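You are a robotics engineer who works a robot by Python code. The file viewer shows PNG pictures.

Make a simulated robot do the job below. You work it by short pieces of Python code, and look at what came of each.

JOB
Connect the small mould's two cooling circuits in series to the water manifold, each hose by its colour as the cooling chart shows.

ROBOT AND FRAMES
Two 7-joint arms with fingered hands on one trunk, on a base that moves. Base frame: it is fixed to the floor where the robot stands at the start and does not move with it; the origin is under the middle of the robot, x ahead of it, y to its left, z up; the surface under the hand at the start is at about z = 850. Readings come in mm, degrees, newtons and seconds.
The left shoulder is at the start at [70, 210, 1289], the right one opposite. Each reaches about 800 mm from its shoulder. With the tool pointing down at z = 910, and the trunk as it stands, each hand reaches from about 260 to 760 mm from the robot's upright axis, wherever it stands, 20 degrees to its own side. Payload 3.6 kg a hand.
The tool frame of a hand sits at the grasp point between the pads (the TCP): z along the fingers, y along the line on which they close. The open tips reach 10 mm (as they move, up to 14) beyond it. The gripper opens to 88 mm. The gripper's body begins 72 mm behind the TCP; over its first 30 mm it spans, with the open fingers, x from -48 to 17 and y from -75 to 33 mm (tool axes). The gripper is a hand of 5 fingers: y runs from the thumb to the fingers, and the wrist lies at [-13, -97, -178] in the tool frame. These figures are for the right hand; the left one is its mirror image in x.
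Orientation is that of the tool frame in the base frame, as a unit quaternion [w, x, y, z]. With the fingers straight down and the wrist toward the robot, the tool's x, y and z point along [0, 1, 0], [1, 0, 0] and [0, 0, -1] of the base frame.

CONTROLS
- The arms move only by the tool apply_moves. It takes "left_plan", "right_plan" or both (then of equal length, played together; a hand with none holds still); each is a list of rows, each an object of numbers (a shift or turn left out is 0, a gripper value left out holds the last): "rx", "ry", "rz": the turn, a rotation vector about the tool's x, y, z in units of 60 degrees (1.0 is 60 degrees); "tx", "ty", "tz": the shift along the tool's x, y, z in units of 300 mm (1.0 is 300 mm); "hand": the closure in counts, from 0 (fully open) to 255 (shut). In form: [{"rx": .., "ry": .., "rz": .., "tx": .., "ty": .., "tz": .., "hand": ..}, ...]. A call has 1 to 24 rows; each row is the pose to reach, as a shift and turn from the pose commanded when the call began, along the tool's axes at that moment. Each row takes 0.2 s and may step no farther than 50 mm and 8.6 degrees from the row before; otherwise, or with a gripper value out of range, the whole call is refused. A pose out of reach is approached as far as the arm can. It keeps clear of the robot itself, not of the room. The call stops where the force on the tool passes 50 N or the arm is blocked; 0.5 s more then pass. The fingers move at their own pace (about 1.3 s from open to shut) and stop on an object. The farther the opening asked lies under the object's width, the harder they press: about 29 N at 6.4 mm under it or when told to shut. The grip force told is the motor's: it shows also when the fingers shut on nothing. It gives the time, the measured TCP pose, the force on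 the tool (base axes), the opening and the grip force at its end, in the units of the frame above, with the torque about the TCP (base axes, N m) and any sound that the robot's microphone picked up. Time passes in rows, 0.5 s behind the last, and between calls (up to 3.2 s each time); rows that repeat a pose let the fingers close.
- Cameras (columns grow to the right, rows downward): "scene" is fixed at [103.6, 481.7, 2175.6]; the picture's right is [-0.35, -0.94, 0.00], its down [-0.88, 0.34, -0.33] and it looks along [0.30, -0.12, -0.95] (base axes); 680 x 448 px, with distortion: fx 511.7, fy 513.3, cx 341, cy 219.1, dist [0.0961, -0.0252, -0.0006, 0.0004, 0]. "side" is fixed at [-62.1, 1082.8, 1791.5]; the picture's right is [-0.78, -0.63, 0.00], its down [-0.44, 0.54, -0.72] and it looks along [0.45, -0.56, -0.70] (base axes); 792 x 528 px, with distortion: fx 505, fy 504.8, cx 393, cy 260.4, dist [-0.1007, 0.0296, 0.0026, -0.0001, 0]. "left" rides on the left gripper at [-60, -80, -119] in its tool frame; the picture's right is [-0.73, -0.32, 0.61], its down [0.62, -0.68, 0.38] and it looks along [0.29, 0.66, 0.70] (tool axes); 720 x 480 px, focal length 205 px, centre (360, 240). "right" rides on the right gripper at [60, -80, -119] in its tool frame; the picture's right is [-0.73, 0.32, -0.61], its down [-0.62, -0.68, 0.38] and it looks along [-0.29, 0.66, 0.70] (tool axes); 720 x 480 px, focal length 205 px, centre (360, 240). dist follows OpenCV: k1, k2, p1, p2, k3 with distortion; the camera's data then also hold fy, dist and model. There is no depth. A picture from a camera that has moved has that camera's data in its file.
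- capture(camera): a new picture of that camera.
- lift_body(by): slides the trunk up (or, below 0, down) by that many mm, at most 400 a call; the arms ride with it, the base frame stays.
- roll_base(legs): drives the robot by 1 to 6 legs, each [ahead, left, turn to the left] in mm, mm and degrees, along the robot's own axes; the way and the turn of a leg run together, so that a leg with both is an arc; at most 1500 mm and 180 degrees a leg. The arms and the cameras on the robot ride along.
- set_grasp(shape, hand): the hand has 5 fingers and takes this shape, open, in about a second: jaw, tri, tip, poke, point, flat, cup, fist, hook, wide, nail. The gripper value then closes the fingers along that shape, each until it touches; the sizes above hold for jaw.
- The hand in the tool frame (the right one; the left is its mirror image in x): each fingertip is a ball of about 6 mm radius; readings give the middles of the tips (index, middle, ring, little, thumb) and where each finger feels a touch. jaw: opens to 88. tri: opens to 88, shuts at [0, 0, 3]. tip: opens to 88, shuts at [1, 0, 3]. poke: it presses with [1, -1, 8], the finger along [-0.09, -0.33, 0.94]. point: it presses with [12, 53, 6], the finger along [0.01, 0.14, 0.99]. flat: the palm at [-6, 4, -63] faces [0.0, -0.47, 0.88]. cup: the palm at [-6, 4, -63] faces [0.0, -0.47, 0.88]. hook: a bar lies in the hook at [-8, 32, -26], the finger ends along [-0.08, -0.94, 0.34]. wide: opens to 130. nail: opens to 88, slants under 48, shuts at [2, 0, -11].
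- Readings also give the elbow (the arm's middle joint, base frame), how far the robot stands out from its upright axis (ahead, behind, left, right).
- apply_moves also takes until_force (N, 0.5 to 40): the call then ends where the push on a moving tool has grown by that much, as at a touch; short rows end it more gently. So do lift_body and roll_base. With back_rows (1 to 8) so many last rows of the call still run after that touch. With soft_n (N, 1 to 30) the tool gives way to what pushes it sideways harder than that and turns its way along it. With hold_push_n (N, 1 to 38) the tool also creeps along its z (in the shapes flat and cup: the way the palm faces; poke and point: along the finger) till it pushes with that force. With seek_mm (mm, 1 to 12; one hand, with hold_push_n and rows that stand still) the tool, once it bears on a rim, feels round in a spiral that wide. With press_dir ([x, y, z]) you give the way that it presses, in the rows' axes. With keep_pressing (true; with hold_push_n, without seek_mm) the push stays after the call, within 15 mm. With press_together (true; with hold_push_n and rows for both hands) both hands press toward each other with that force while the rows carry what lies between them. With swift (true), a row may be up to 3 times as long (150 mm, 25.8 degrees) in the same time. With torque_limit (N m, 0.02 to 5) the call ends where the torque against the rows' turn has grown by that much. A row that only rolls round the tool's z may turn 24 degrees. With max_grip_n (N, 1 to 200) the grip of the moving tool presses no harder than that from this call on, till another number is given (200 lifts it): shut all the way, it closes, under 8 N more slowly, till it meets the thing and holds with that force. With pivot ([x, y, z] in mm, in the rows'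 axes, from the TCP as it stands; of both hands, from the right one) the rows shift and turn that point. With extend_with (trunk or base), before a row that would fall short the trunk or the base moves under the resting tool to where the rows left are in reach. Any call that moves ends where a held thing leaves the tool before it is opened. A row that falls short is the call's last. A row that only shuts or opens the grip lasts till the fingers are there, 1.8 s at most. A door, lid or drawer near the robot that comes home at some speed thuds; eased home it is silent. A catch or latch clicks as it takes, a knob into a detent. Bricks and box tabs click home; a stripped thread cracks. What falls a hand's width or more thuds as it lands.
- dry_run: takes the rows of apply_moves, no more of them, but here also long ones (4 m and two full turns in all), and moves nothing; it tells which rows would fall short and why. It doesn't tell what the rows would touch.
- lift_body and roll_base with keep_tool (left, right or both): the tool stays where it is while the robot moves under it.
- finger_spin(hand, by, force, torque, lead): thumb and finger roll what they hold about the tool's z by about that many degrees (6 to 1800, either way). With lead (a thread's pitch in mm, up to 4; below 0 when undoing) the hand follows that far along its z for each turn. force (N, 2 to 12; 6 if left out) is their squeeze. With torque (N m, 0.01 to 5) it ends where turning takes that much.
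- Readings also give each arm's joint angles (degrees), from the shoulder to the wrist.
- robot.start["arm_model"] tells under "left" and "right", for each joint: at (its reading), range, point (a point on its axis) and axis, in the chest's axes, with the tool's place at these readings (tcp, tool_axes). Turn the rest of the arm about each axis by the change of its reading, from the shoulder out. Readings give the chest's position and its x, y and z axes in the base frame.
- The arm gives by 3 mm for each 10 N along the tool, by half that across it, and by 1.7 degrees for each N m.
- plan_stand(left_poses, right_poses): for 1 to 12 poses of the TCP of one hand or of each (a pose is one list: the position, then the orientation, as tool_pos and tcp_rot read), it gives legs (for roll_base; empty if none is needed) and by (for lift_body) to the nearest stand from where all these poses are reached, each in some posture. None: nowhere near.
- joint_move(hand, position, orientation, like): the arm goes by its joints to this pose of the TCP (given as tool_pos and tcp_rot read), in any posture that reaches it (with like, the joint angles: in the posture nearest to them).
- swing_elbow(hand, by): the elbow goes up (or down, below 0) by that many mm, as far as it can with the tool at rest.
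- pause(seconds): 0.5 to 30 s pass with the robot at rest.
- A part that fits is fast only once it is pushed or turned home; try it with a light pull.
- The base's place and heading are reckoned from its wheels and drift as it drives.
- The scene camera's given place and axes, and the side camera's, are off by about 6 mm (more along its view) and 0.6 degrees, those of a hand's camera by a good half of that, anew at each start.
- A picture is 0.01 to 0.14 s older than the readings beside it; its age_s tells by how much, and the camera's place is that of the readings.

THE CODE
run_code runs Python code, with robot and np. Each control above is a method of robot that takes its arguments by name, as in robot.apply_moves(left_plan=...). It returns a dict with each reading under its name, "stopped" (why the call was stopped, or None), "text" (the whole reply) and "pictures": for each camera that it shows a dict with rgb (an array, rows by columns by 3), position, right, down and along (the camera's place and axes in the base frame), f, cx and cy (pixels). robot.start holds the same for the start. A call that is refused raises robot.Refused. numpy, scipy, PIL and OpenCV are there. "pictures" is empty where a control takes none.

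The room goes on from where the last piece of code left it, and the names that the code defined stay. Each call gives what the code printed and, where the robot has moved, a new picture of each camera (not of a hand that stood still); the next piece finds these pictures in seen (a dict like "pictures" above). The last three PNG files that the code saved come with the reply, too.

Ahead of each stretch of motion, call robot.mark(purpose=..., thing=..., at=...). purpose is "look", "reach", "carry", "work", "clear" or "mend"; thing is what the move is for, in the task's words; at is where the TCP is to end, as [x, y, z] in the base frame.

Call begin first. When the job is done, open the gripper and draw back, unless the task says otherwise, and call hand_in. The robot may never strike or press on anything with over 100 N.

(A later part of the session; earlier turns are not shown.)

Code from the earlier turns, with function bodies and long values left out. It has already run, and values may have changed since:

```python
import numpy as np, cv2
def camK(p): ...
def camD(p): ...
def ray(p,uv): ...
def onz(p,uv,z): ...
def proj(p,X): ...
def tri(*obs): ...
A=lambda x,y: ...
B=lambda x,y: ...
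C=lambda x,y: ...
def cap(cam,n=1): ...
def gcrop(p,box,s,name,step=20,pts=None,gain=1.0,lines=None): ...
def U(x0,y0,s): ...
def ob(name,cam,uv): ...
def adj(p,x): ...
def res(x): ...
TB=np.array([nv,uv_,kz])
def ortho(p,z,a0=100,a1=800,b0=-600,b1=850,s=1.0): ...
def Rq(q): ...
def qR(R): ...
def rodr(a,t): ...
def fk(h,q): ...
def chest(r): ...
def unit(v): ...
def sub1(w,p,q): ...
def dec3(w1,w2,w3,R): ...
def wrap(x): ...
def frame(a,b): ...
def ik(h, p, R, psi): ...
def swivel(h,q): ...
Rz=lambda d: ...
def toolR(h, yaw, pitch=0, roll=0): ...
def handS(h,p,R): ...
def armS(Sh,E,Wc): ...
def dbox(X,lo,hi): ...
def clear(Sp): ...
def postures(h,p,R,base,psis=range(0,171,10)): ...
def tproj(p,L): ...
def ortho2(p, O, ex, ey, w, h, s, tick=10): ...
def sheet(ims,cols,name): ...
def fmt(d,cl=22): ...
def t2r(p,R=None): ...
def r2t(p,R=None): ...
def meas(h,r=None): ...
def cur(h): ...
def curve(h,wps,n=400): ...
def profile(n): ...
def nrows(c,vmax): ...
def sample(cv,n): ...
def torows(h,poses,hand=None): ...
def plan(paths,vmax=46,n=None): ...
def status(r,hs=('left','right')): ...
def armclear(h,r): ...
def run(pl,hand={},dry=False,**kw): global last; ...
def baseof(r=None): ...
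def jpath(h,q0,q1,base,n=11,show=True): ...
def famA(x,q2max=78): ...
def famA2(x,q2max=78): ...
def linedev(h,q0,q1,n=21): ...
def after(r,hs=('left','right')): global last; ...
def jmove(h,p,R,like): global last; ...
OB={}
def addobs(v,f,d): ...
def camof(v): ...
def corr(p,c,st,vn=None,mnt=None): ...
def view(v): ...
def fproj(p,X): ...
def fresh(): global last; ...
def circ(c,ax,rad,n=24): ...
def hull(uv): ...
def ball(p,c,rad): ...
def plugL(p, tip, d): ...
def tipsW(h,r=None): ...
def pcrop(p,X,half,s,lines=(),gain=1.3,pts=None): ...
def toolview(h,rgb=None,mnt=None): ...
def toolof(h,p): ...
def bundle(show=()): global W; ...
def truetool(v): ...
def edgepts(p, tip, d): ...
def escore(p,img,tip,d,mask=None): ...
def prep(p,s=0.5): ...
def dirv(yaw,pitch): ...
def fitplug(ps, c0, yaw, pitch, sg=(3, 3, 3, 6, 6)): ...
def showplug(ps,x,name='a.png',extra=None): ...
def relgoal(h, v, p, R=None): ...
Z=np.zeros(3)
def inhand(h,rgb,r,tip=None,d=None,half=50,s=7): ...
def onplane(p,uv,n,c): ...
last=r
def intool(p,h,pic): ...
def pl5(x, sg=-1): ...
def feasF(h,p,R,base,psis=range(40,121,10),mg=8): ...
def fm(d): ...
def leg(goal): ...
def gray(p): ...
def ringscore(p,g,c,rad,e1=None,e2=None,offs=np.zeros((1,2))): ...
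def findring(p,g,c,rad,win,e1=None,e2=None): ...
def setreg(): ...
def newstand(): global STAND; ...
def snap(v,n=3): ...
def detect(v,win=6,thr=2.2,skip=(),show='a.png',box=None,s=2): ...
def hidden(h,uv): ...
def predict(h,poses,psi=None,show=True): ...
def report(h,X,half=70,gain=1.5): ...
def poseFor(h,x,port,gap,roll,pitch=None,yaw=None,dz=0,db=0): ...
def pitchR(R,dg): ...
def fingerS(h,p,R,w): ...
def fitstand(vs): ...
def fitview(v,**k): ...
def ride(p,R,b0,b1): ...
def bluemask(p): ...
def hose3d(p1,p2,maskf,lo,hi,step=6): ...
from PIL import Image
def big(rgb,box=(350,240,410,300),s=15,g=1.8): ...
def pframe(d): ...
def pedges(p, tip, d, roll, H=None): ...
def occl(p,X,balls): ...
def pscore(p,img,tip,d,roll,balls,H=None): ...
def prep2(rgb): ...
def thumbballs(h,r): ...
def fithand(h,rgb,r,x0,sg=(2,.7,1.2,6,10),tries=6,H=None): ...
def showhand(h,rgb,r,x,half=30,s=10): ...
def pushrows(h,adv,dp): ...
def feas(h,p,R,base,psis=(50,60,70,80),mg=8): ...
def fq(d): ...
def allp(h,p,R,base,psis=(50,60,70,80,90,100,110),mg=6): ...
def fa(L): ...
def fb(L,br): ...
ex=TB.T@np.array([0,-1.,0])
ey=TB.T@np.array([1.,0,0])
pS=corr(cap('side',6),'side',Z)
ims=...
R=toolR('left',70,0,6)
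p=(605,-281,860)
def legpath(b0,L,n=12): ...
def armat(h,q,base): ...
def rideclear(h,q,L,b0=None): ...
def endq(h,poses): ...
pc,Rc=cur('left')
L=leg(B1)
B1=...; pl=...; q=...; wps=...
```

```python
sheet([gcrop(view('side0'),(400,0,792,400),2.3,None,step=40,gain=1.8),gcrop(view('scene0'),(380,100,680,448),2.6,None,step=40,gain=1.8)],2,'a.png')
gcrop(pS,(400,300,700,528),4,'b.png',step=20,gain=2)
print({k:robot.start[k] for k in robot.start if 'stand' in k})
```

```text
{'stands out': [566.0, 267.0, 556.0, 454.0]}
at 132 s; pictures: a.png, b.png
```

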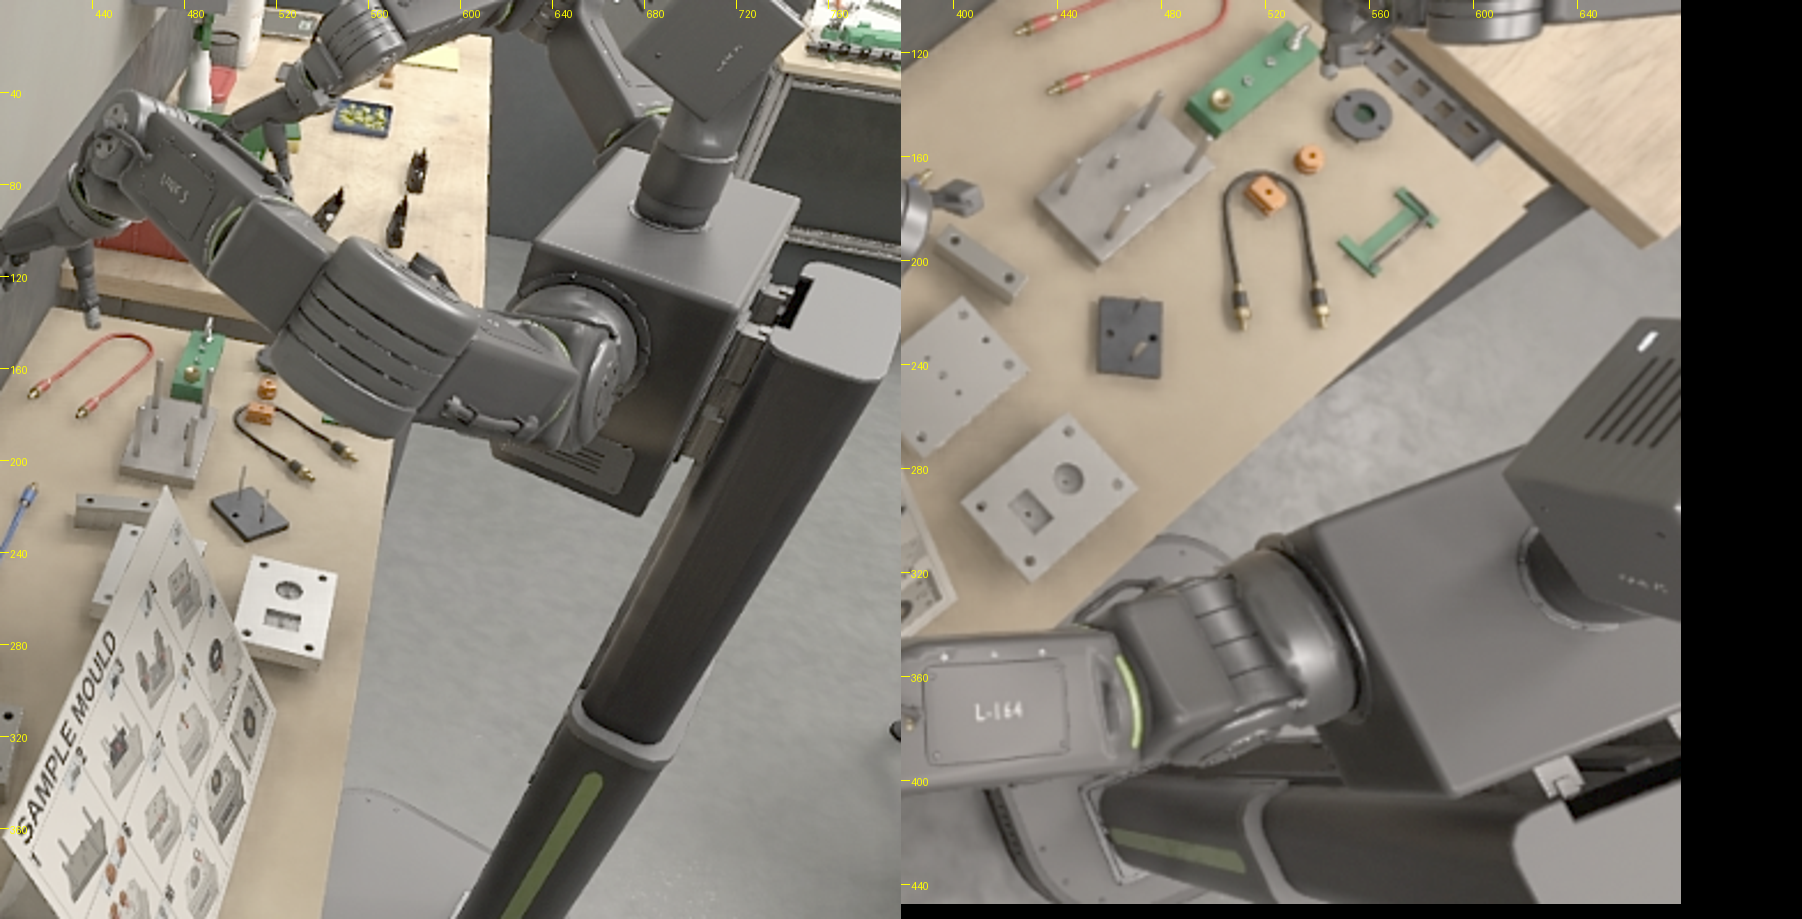

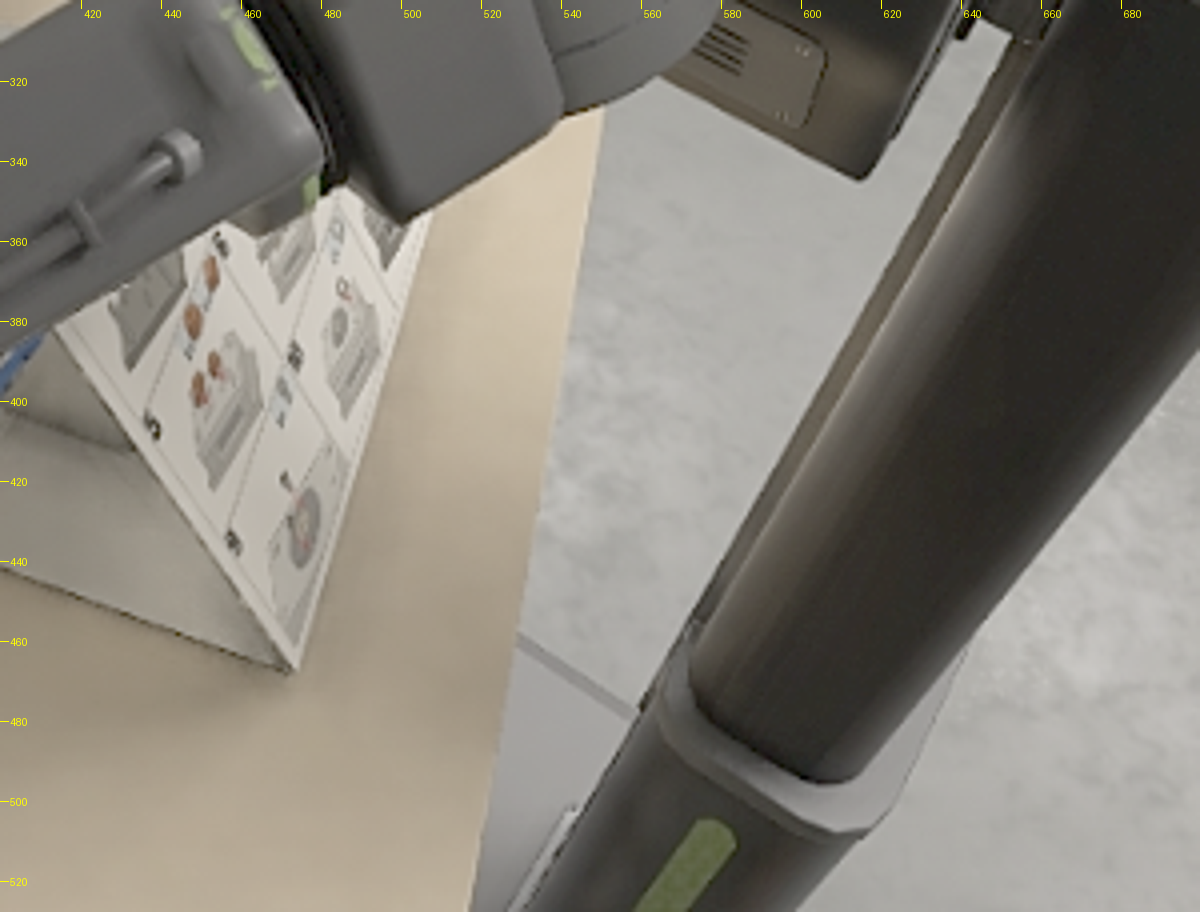

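```python
for uv in [(490,308),(505,318),(470,312),(412,402),(420,430),(445,446)]: print(uv,onz(view('scene0'),uv,230))
B1=(150,-135,-34)
pc,Rc=cur('left');p0=pc+[3,0,0]
wps=[(pc+[-6,5,32],Rc),((545,670,1000),toolR('left',15,8,24)),((560,580,1045),toolR('left',50,5,27)),((590,470,1045),toolR('left',88,3,20))]
pl=plan({'left':wps},vmax=48)
P=[(p0,Rc),(p0,Rc)]+pl['left']
robot.mark(purpose='clear',thing='blue hose plug in IN 1',at=[float(v) for v in t2r(wps[-1][0])])
print(len(P),predict('left',P,show=False))
r=run({'left':P},hand={'left':176})
rideclear('left',np.array(r['left_joint angles']),leg(B1))
snap('left26');detect('left26',show='b.png')
pS=corr(cap('side',4),'side',Z);pC=corr(cap('scene',4),'scene',Z)
sheet([gcrop(pS,(280,330,480,528),4.5,None,gain=1.6),gcrop(pC,(120,240,320,440),4.5,None,gain=1.6)],2,'a.png')
```

```text
(490, 308) [ 198.6 -167.5  230. ]
(505, 318) [ 146.6 -203.1  230. ]
(470, 312) [210.3 -91.1 230. ]
(412, 402) [ -4.9 237.  230. ]
(420, 430) [-96.6 246.5 230. ]
(445, 446) [-170.8  185.9  230. ]
16 32.06468445592222
left rows 16 off [-2.  -0.8  1. ] 0.43
t 136.4 stopped None trunk [-11.0, 486.4, 1406.3] base [-14.3, 487.5, 0.2]
left T [ 588.   469.2 1046. ] F [0.1 0.5 0.4] w 26.6 g 0.0 q [84.8, 38.0, -113.1, 105.0, -83.3, 70.1, 82.5] sw 76 clr {'sign': 100, 'mould': 34, 'man': 120, 'wall': 74}
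   left joints allow a turn about the tool's z of : [100.0, -80.0]
   stops so far : 1
left {'sign': 98, 'mould': 37, 'man': 91, 'wall': 33} end [ 571.9 -236.1 1049.1] a range [150. 170.]
hole_fl [3.4 0.8] 3.9; hole_br [0.7 4.4] 5.6; hole_fr [0.2 2.1] 6.4;
at 136 s; pictures: scene, left, side, b.png, a.png
```

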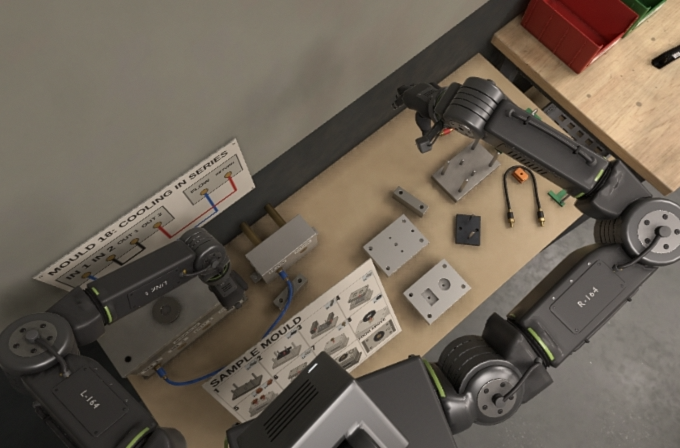

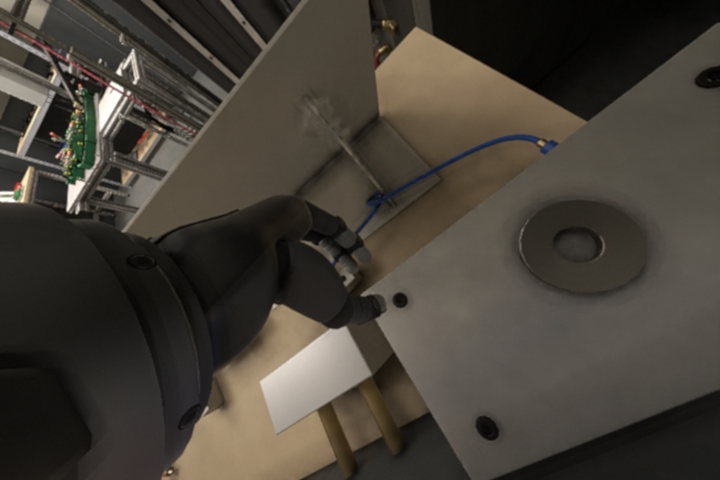

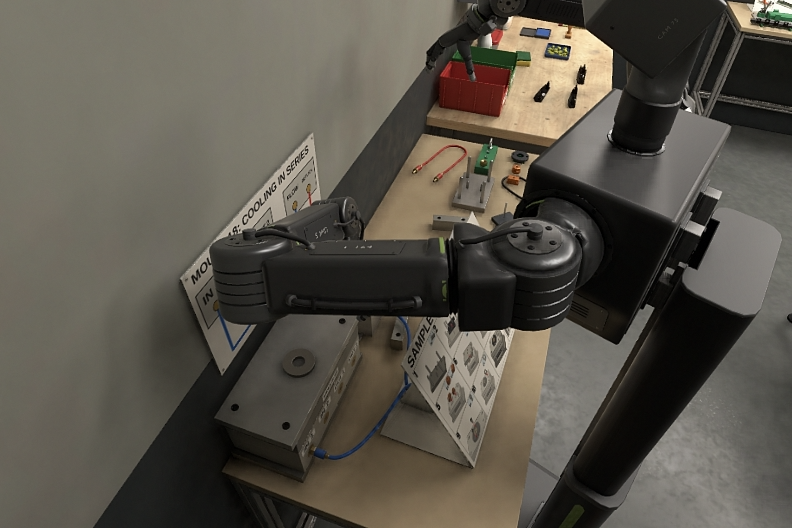

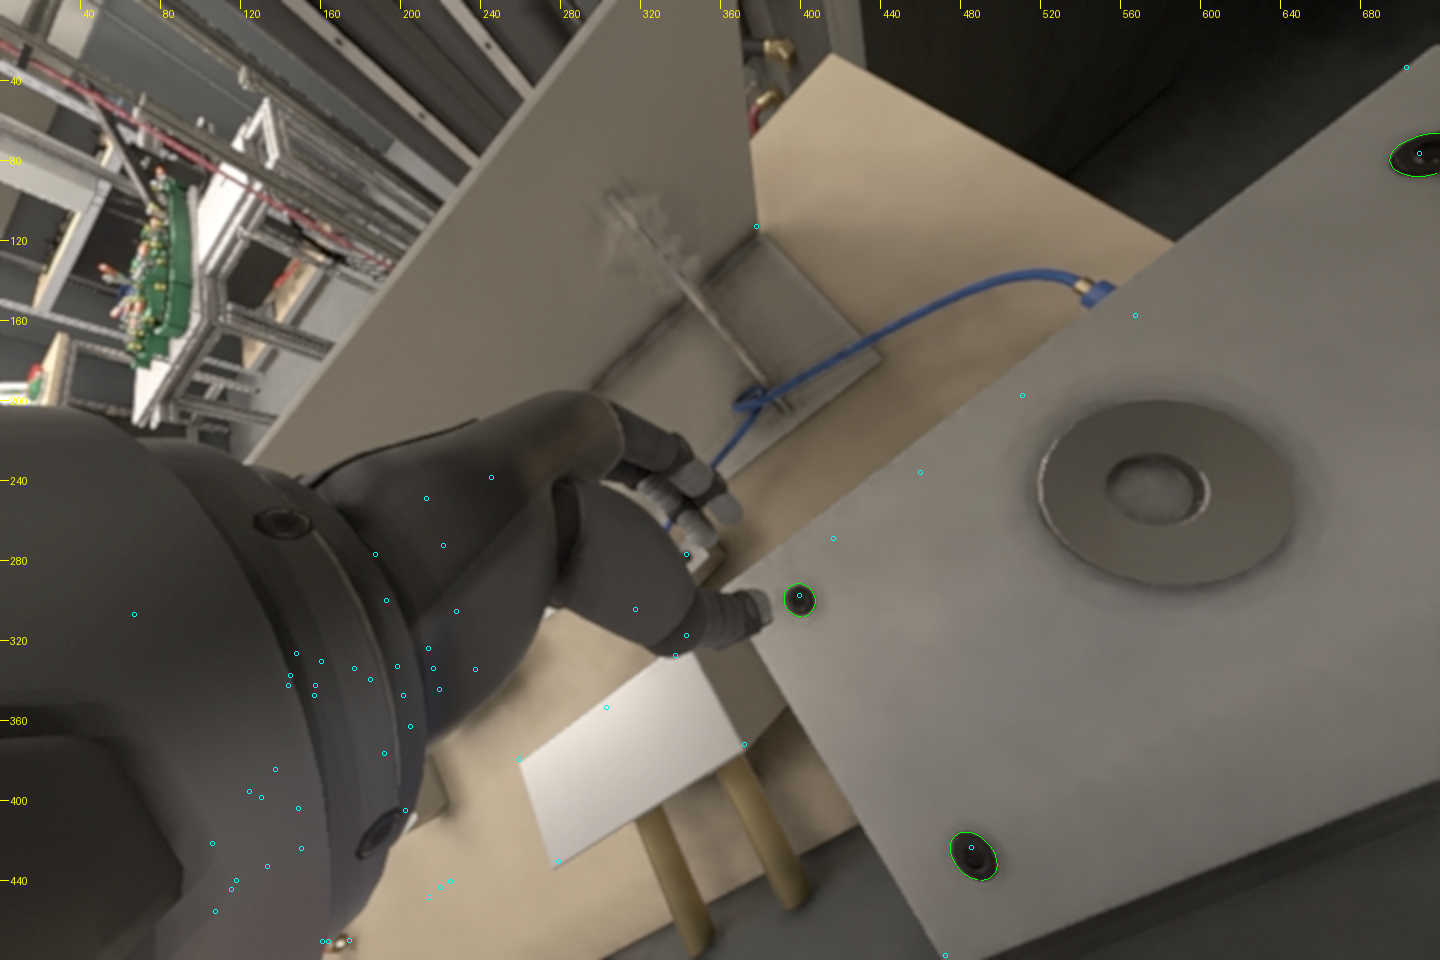

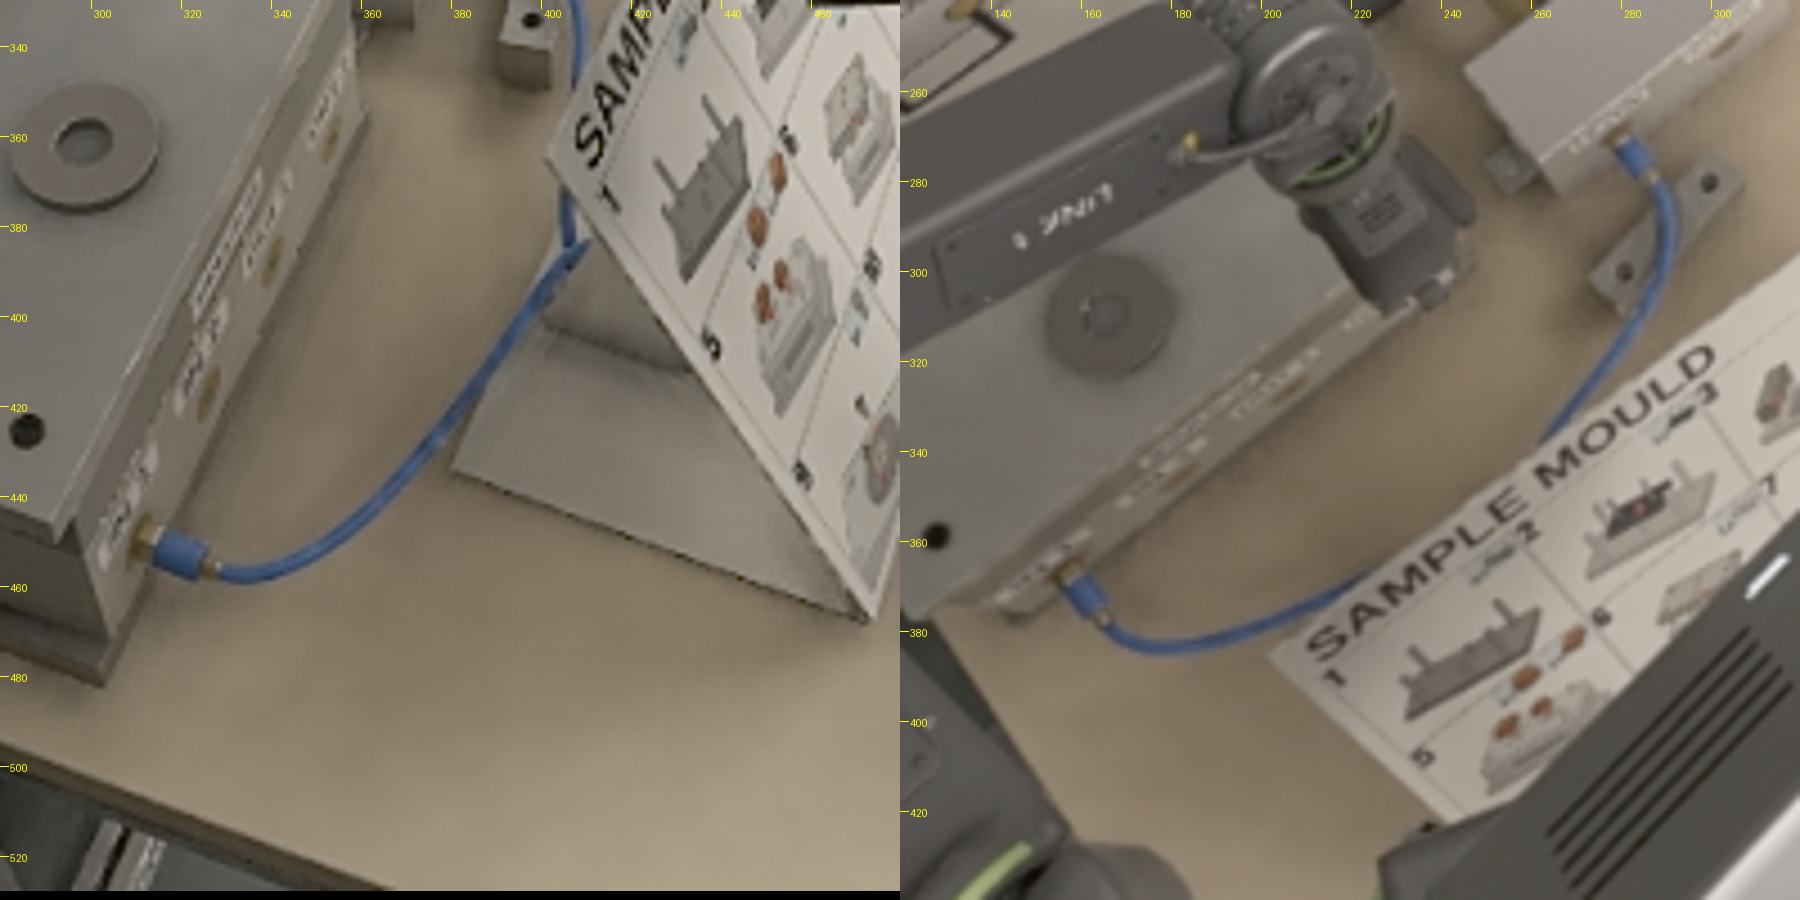

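```python
pS=corr(cap('side',16),'side',Z);pC=corr(cap('scene',16),'scene',Z)
def enh(im):
    a=np.array(im).astype(float);lo,hi=np.percentile(a,[2,99.5]);return Image.fromarray(np.clip((a-lo)/(hi-lo)*255,0,255).astype(np.uint8))
O=TB.T@np.array([585.4,592,925.])
sheet([enh(ortho2(p,O,ex,np.array([0,0,1.]),150,50,6,tick=0)) for p in(pS,pC)],1,'a.png')
```

```text
at 136 s; pictures: a.png
```

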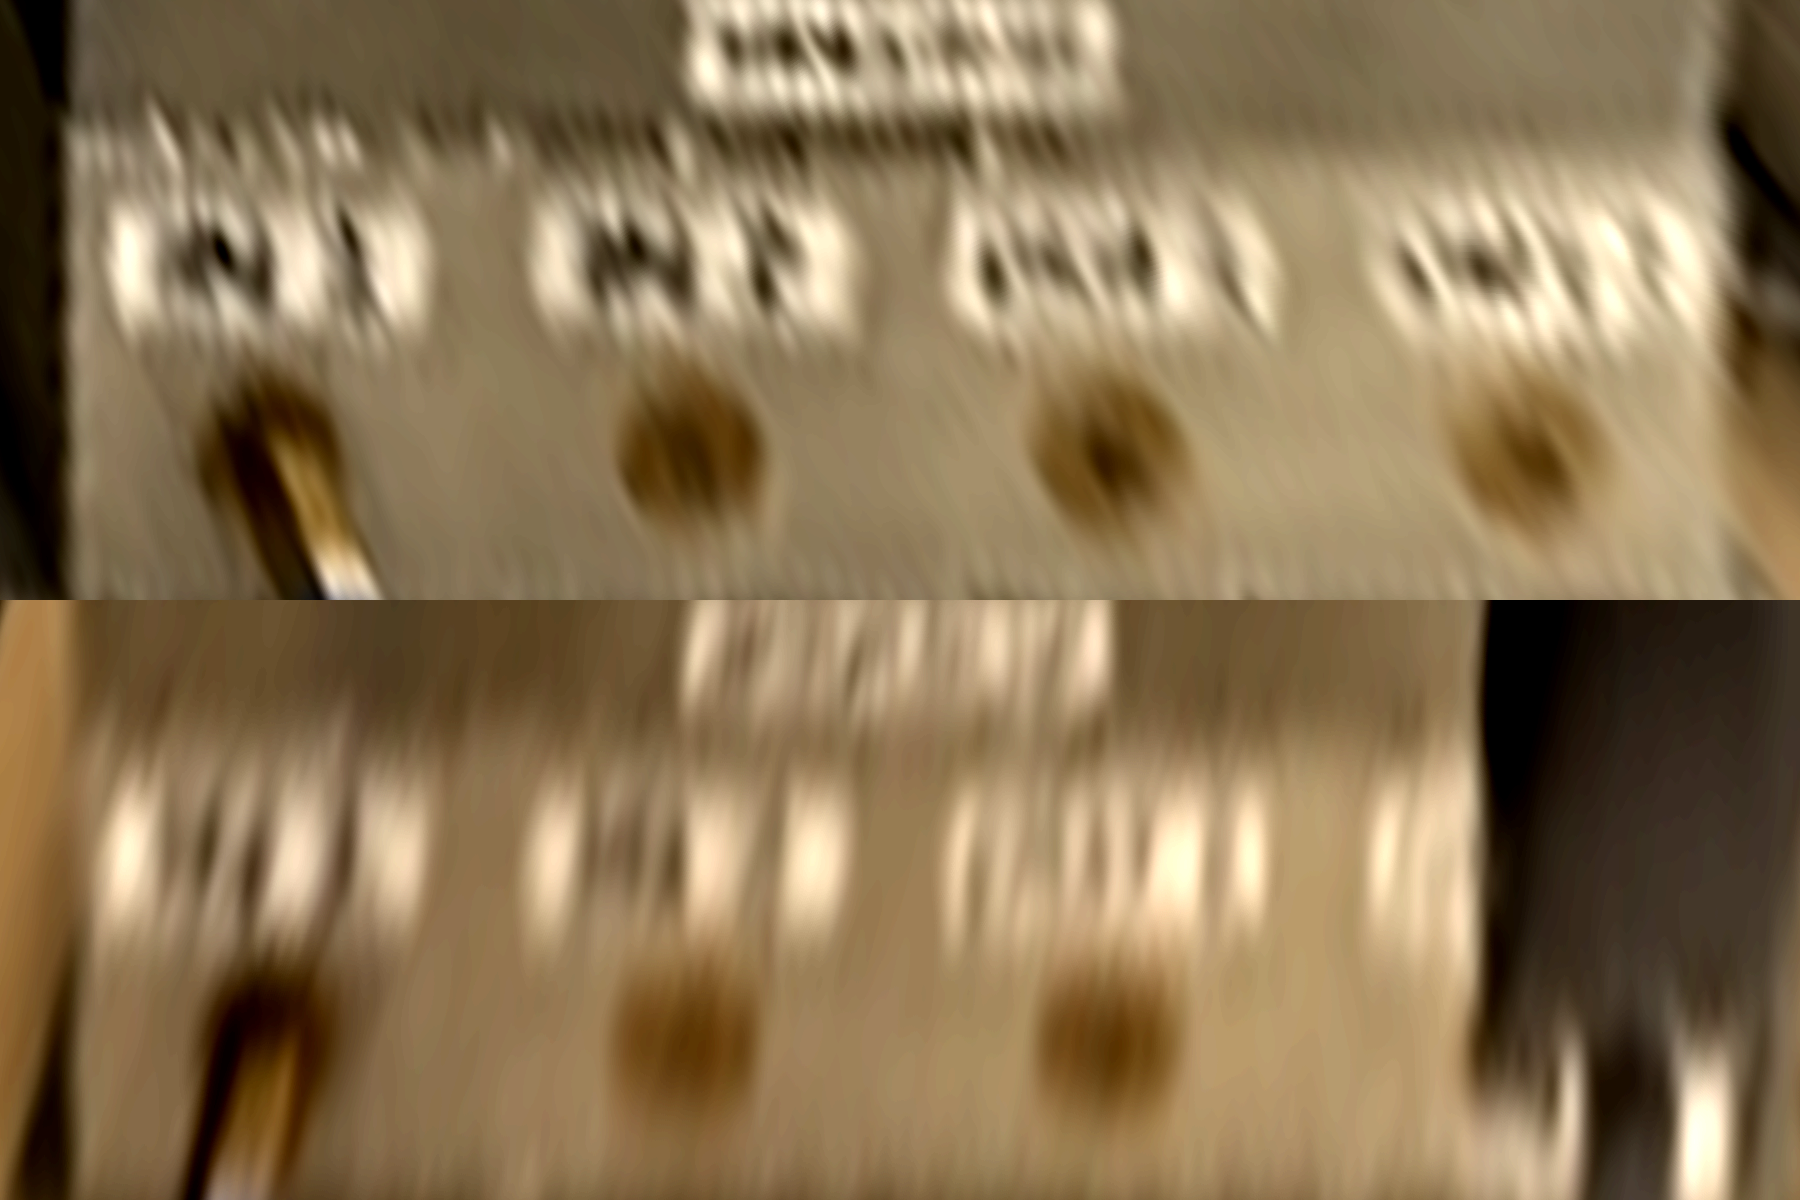

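```python
fitview('left26')
robot.mark(purpose='reach',thing='red hose plug',at=[float(v) for v in t2r((605,-281,860))])
r=robot.roll_base(legs=[leg(B1)]);newstand();after(r);print(baseof())
snap('left27');snap('right9');detect('left27',show='a.png');detect('right9',show='b.png')
```

```text
left26 shift [-1.4  0.7 -1.1] res 0.24 tool [ 586.4  470.4 1047. ]
t 140.4 stopped None trunk [193.7, -83.8, 1406.0] base [186.4, -78.4, -14.3]
left T [ 575.4 -239.3 1044.6] F [ 0.6 -0.2 -2.1] w 26.6 g 0.0 q [84.7, 38.2, -113.2, 105.1, -83.4, 70.0, 82.4] sw 76 clr {'sign': 284, 'mould': 510, 'man': 404, 'wall': 34}
right T [ 411.6 -677.6 1331.2] F [-0.3  0.4 -0.5] w 87.6 g 0.0 q [123.1, 71.6, -109.3, 110.9, 87.0, -64.8, 28.6] sw 89 clr {'sign': 675, 'mould': 1000, 'man': 855, 'wall': 295}
   stops so far : 1
(np.float64(152.217443080422), np.float64(-141.00126458938283), np.float64(-34.0489910970904), np.float64(1406.0))
ha [0.6 3.8] 8.2; hb [0.5 3.4] 8.4; hc [0.4 3.4] 8.3; hd [0.9 3.6] 7.0; he [0.8 3.6] 7.4; hf [0.7 3.5] 7.1; hg [-0.   4.6] 7.5; hh [1.  3.6] 7.0; b21 [0.6 4.4] 7.4; b22 [0.5 4.1] 8.8; c1 [0.5 2. ] 8.5; c2 [0.1 3.1] 7.8; c3 [-0.4  1.1] 7.2; c4 [0.3 3.4] 7.3; k1 [0.1 3.2] 5.4; k2 [-1.5  3.5] 5.2;
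at 140 s; pictures: scene, right, left, side, a.png, b.png
```

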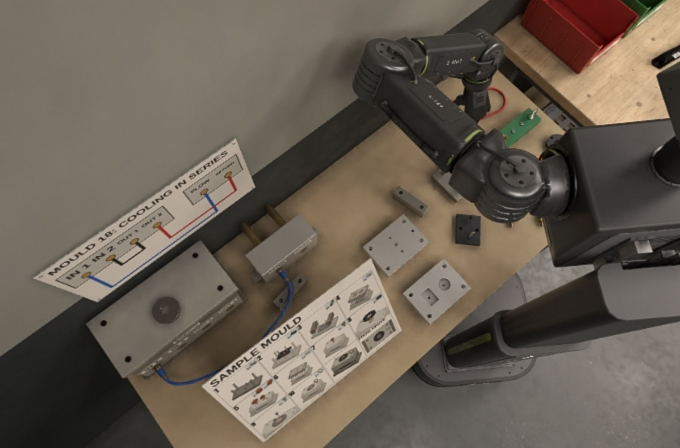

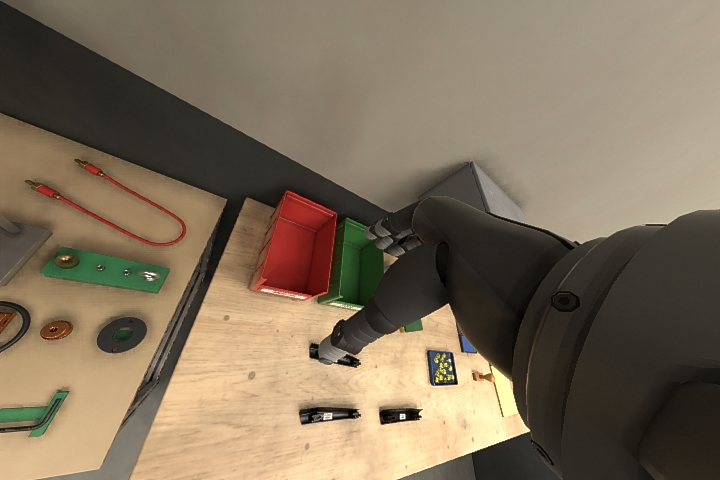

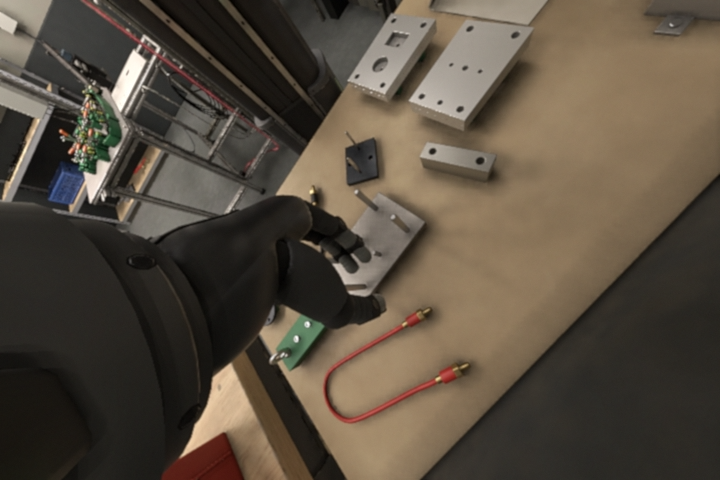

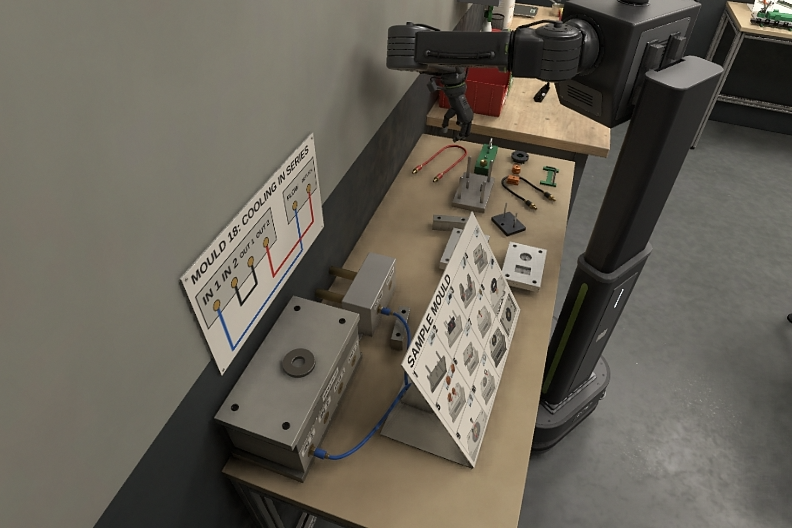

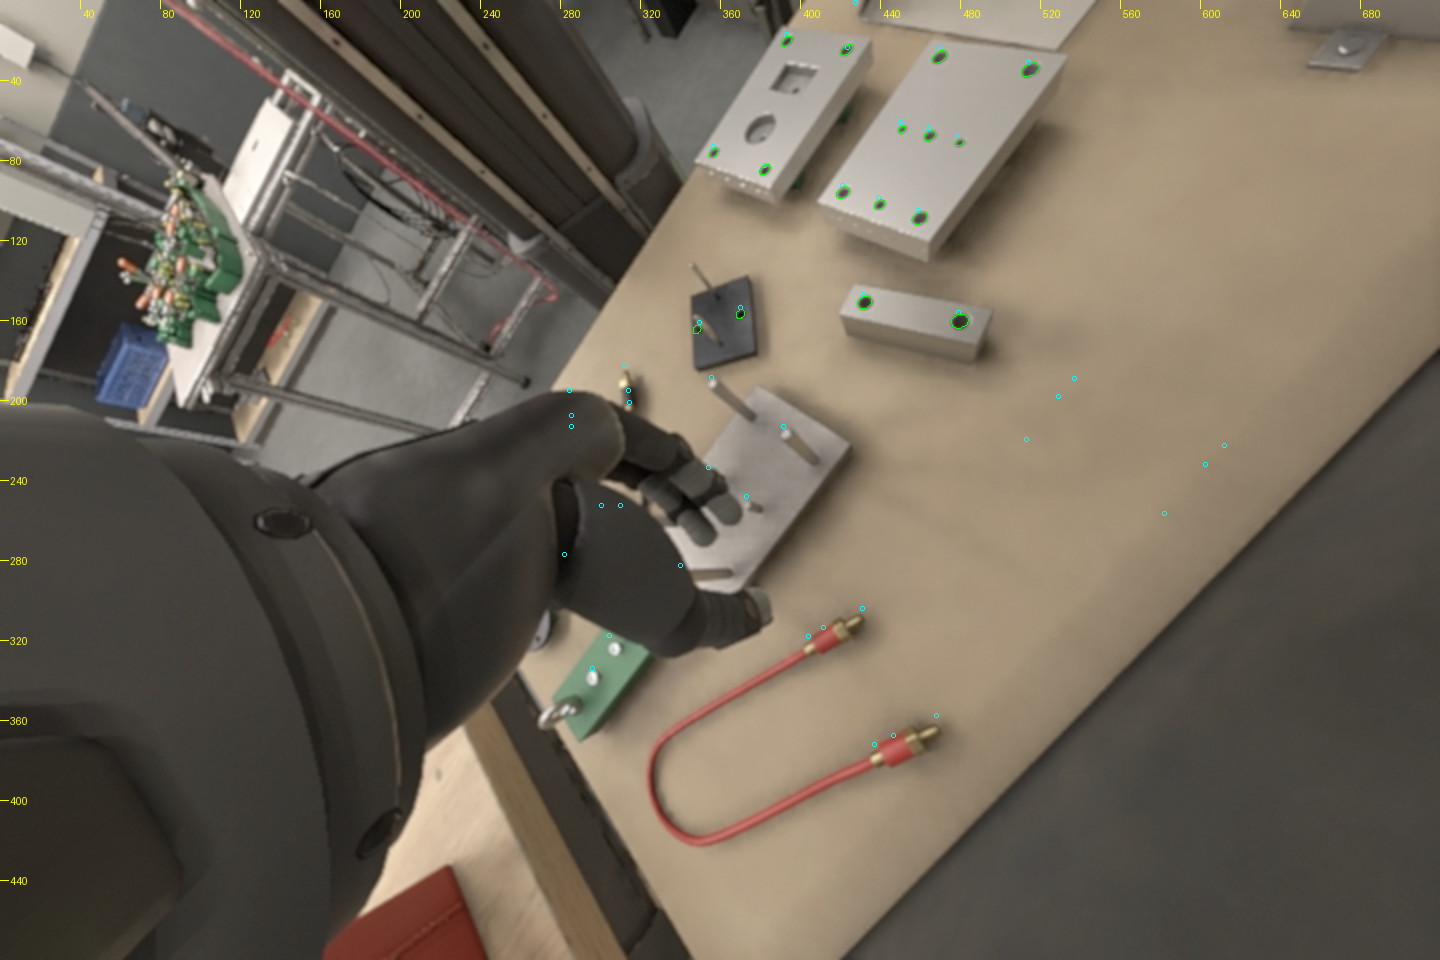

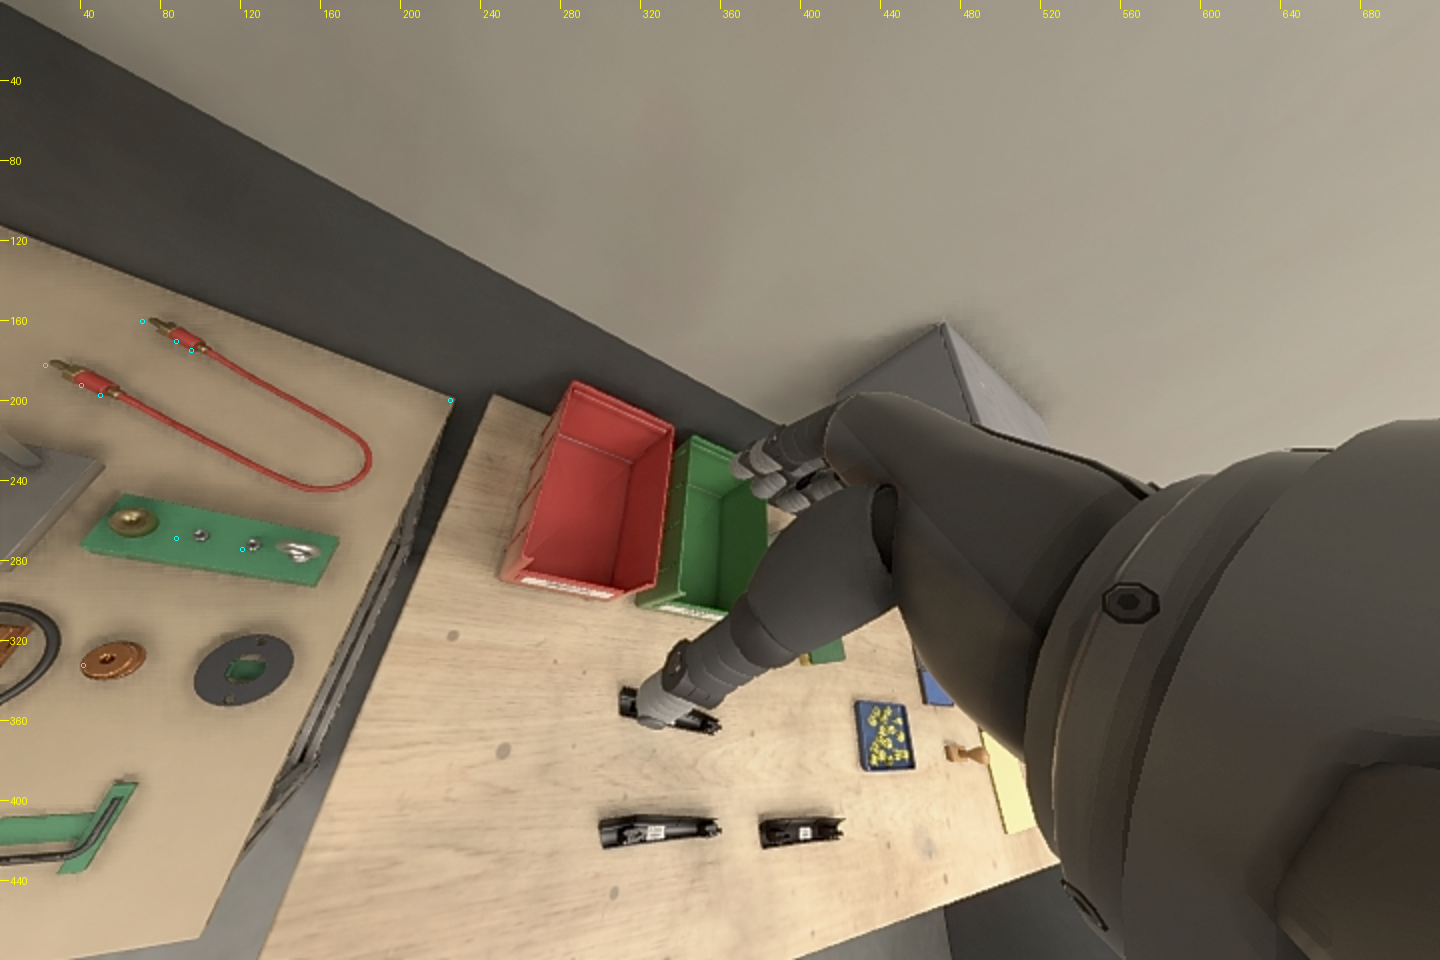

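```python
for k in('c1','c3','k2','hg'): OB[k].pop('left27',None)
fitstand(['left27']);print(baseof())
pS=corr(cap('side',6),'side',Z)
PV=[view('left27'),view('right9'),pS,view('scene0')]
xr=fitplug(PV,(605.4,-280.4,860),75,3)
showplug(PV,xr)
```

```text
stand 5 [-4.68, 6.63, -0.25] cost 1.5 [('left27', array([ 571.8, -234.9, 1046.7]))]
(np.float64(147.82264940651956), np.float64(-136.0462331238842), np.float64(-34.08535071812401), np.float64(1406.0))
plug [ 608.5 -281.9  860.1   71.8    5.4] 143.7
at 140 s; pictures: a.png
```

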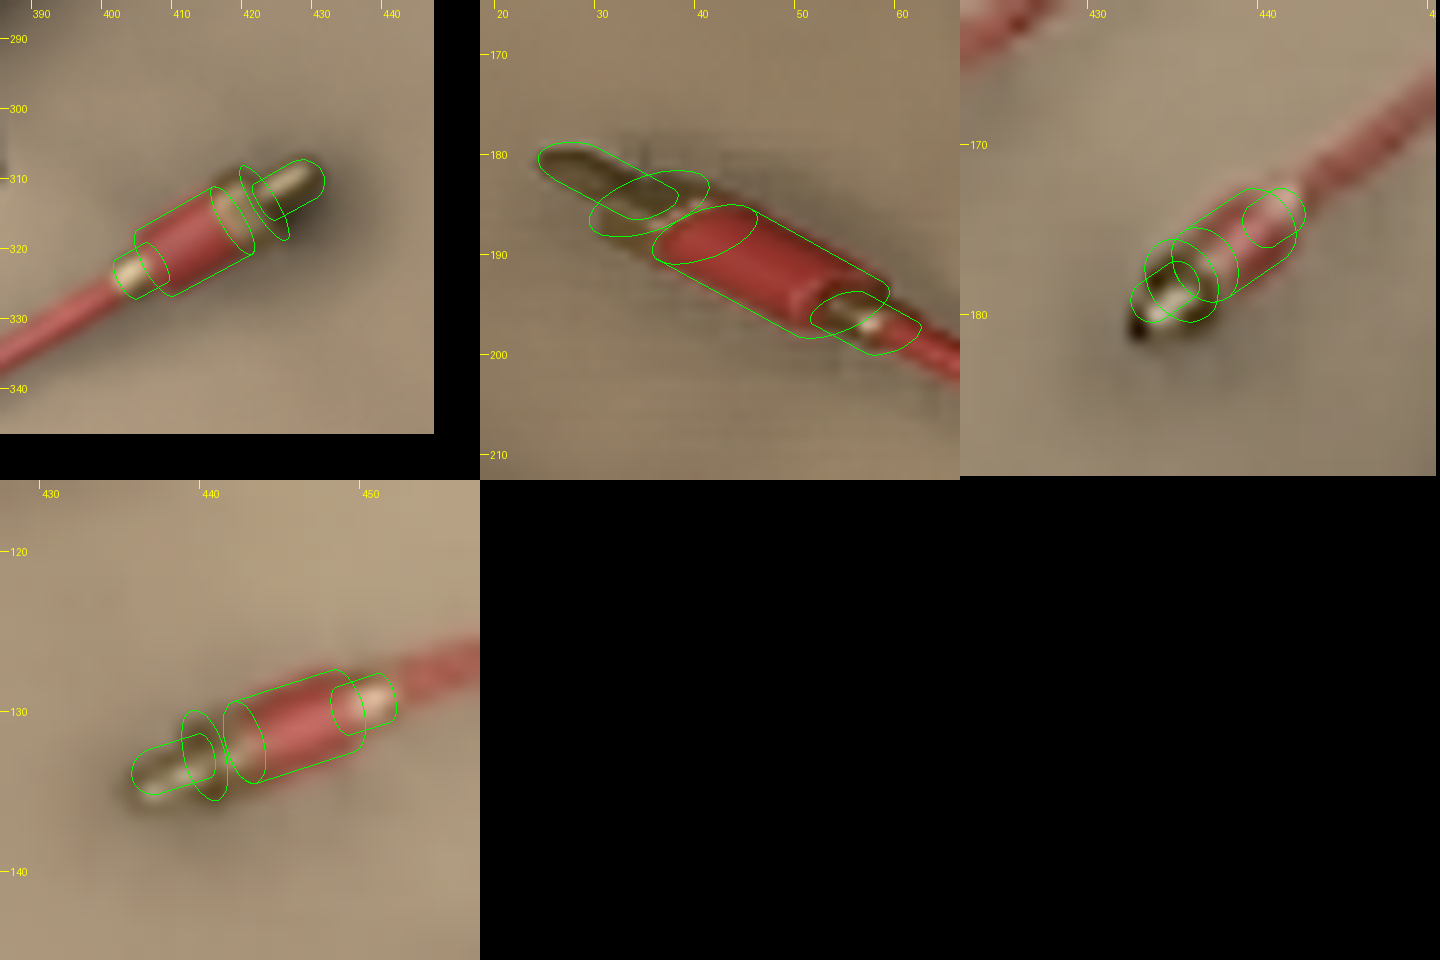

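```python
Rg=toolR('left',73,3,5);cG=np.array([608.2,-281.6,859.0])-1.5*dirv(73,0)
pG=cG-Rg@np.array([0,-1.2,2.5]);print(pG,clear(handS('left',pG,Rg)))
pl=plan({'left':[((596,-270,950),toolR('left',73,3,10)),(pG+[0,0,24],Rg)]},vmax=42)
predict('left',pl['left']+[(pG,Rg)])
r=run({'left':pl['left']+[(pG,Rg)]},dry=True)
```

```text
[ 606.4 -282.7  861.4] {'sign': np.float64(500.6287156497829), 'mould': np.float64(674.5951740245272), 'man': np.float64(447.5761490176625), 'wall': np.float64(15.382581285723973)}
0 [ 575.5 -241.4 1030.5] 72 [  85.3   35.3 -117.1   99.9  -79.4   67.    78.1] 14 arm 41 {'sign': 415, 'mould': 646, 'man': 443, 'wall': 88}
1 [ 584.  -253.5 1001.5] 64 [  86.2   28.5 -124.7   90.   -69.8   62.    69.4] 19 arm 45 {'sign': 433, 'mould': 653, 'man': 449, 'wall': 70}
2 [ 593.1 -266.2  963.9] 56 [  83.6   20.5 -131.3   76.1  -57.2   60.1   57.3] 16 arm 57 {'sign': 455, 'mould': 661, 'man': 449, 'wall': 49}
3 [ 600.6 -275.8  925.1] 48 [  78.5   12.3 -137.7   59.7  -43.9   61.8   44.8] 9 arm 50 {'sign': 476, 'mould': 668, 'man': 449, 'wall': 31}
4 [ 604.6 -280.8  898.7] 44 [  72.6    6.8 -140.9   45.6  -36.6   66.1   37.1] 6 arm 44 {'sign': 489, 'mould': 672, 'man': 450, 'wall': 20}
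5 [ 606.4 -282.7  885.4] 44 [  68.1    4.  -140.6   35.9  -35.1   70.1   33.5] 6 arm 42 {'sign': 495, 'mould': 675, 'man': 450, 'wall': 15}
6 [ 606.4 -282.7  861.4] no ik
every row is in reach
left fingertips at the last pose, as now bent (base frame): [[652.0, -60.0, 857.0], [654.0, -75.0, 857.0], [675.0, -90.0, 909.0], [676.0, -100.0, 913.0], [692.0, -65.0, 861.0]]
at 140 s; pictures: scene, side
```

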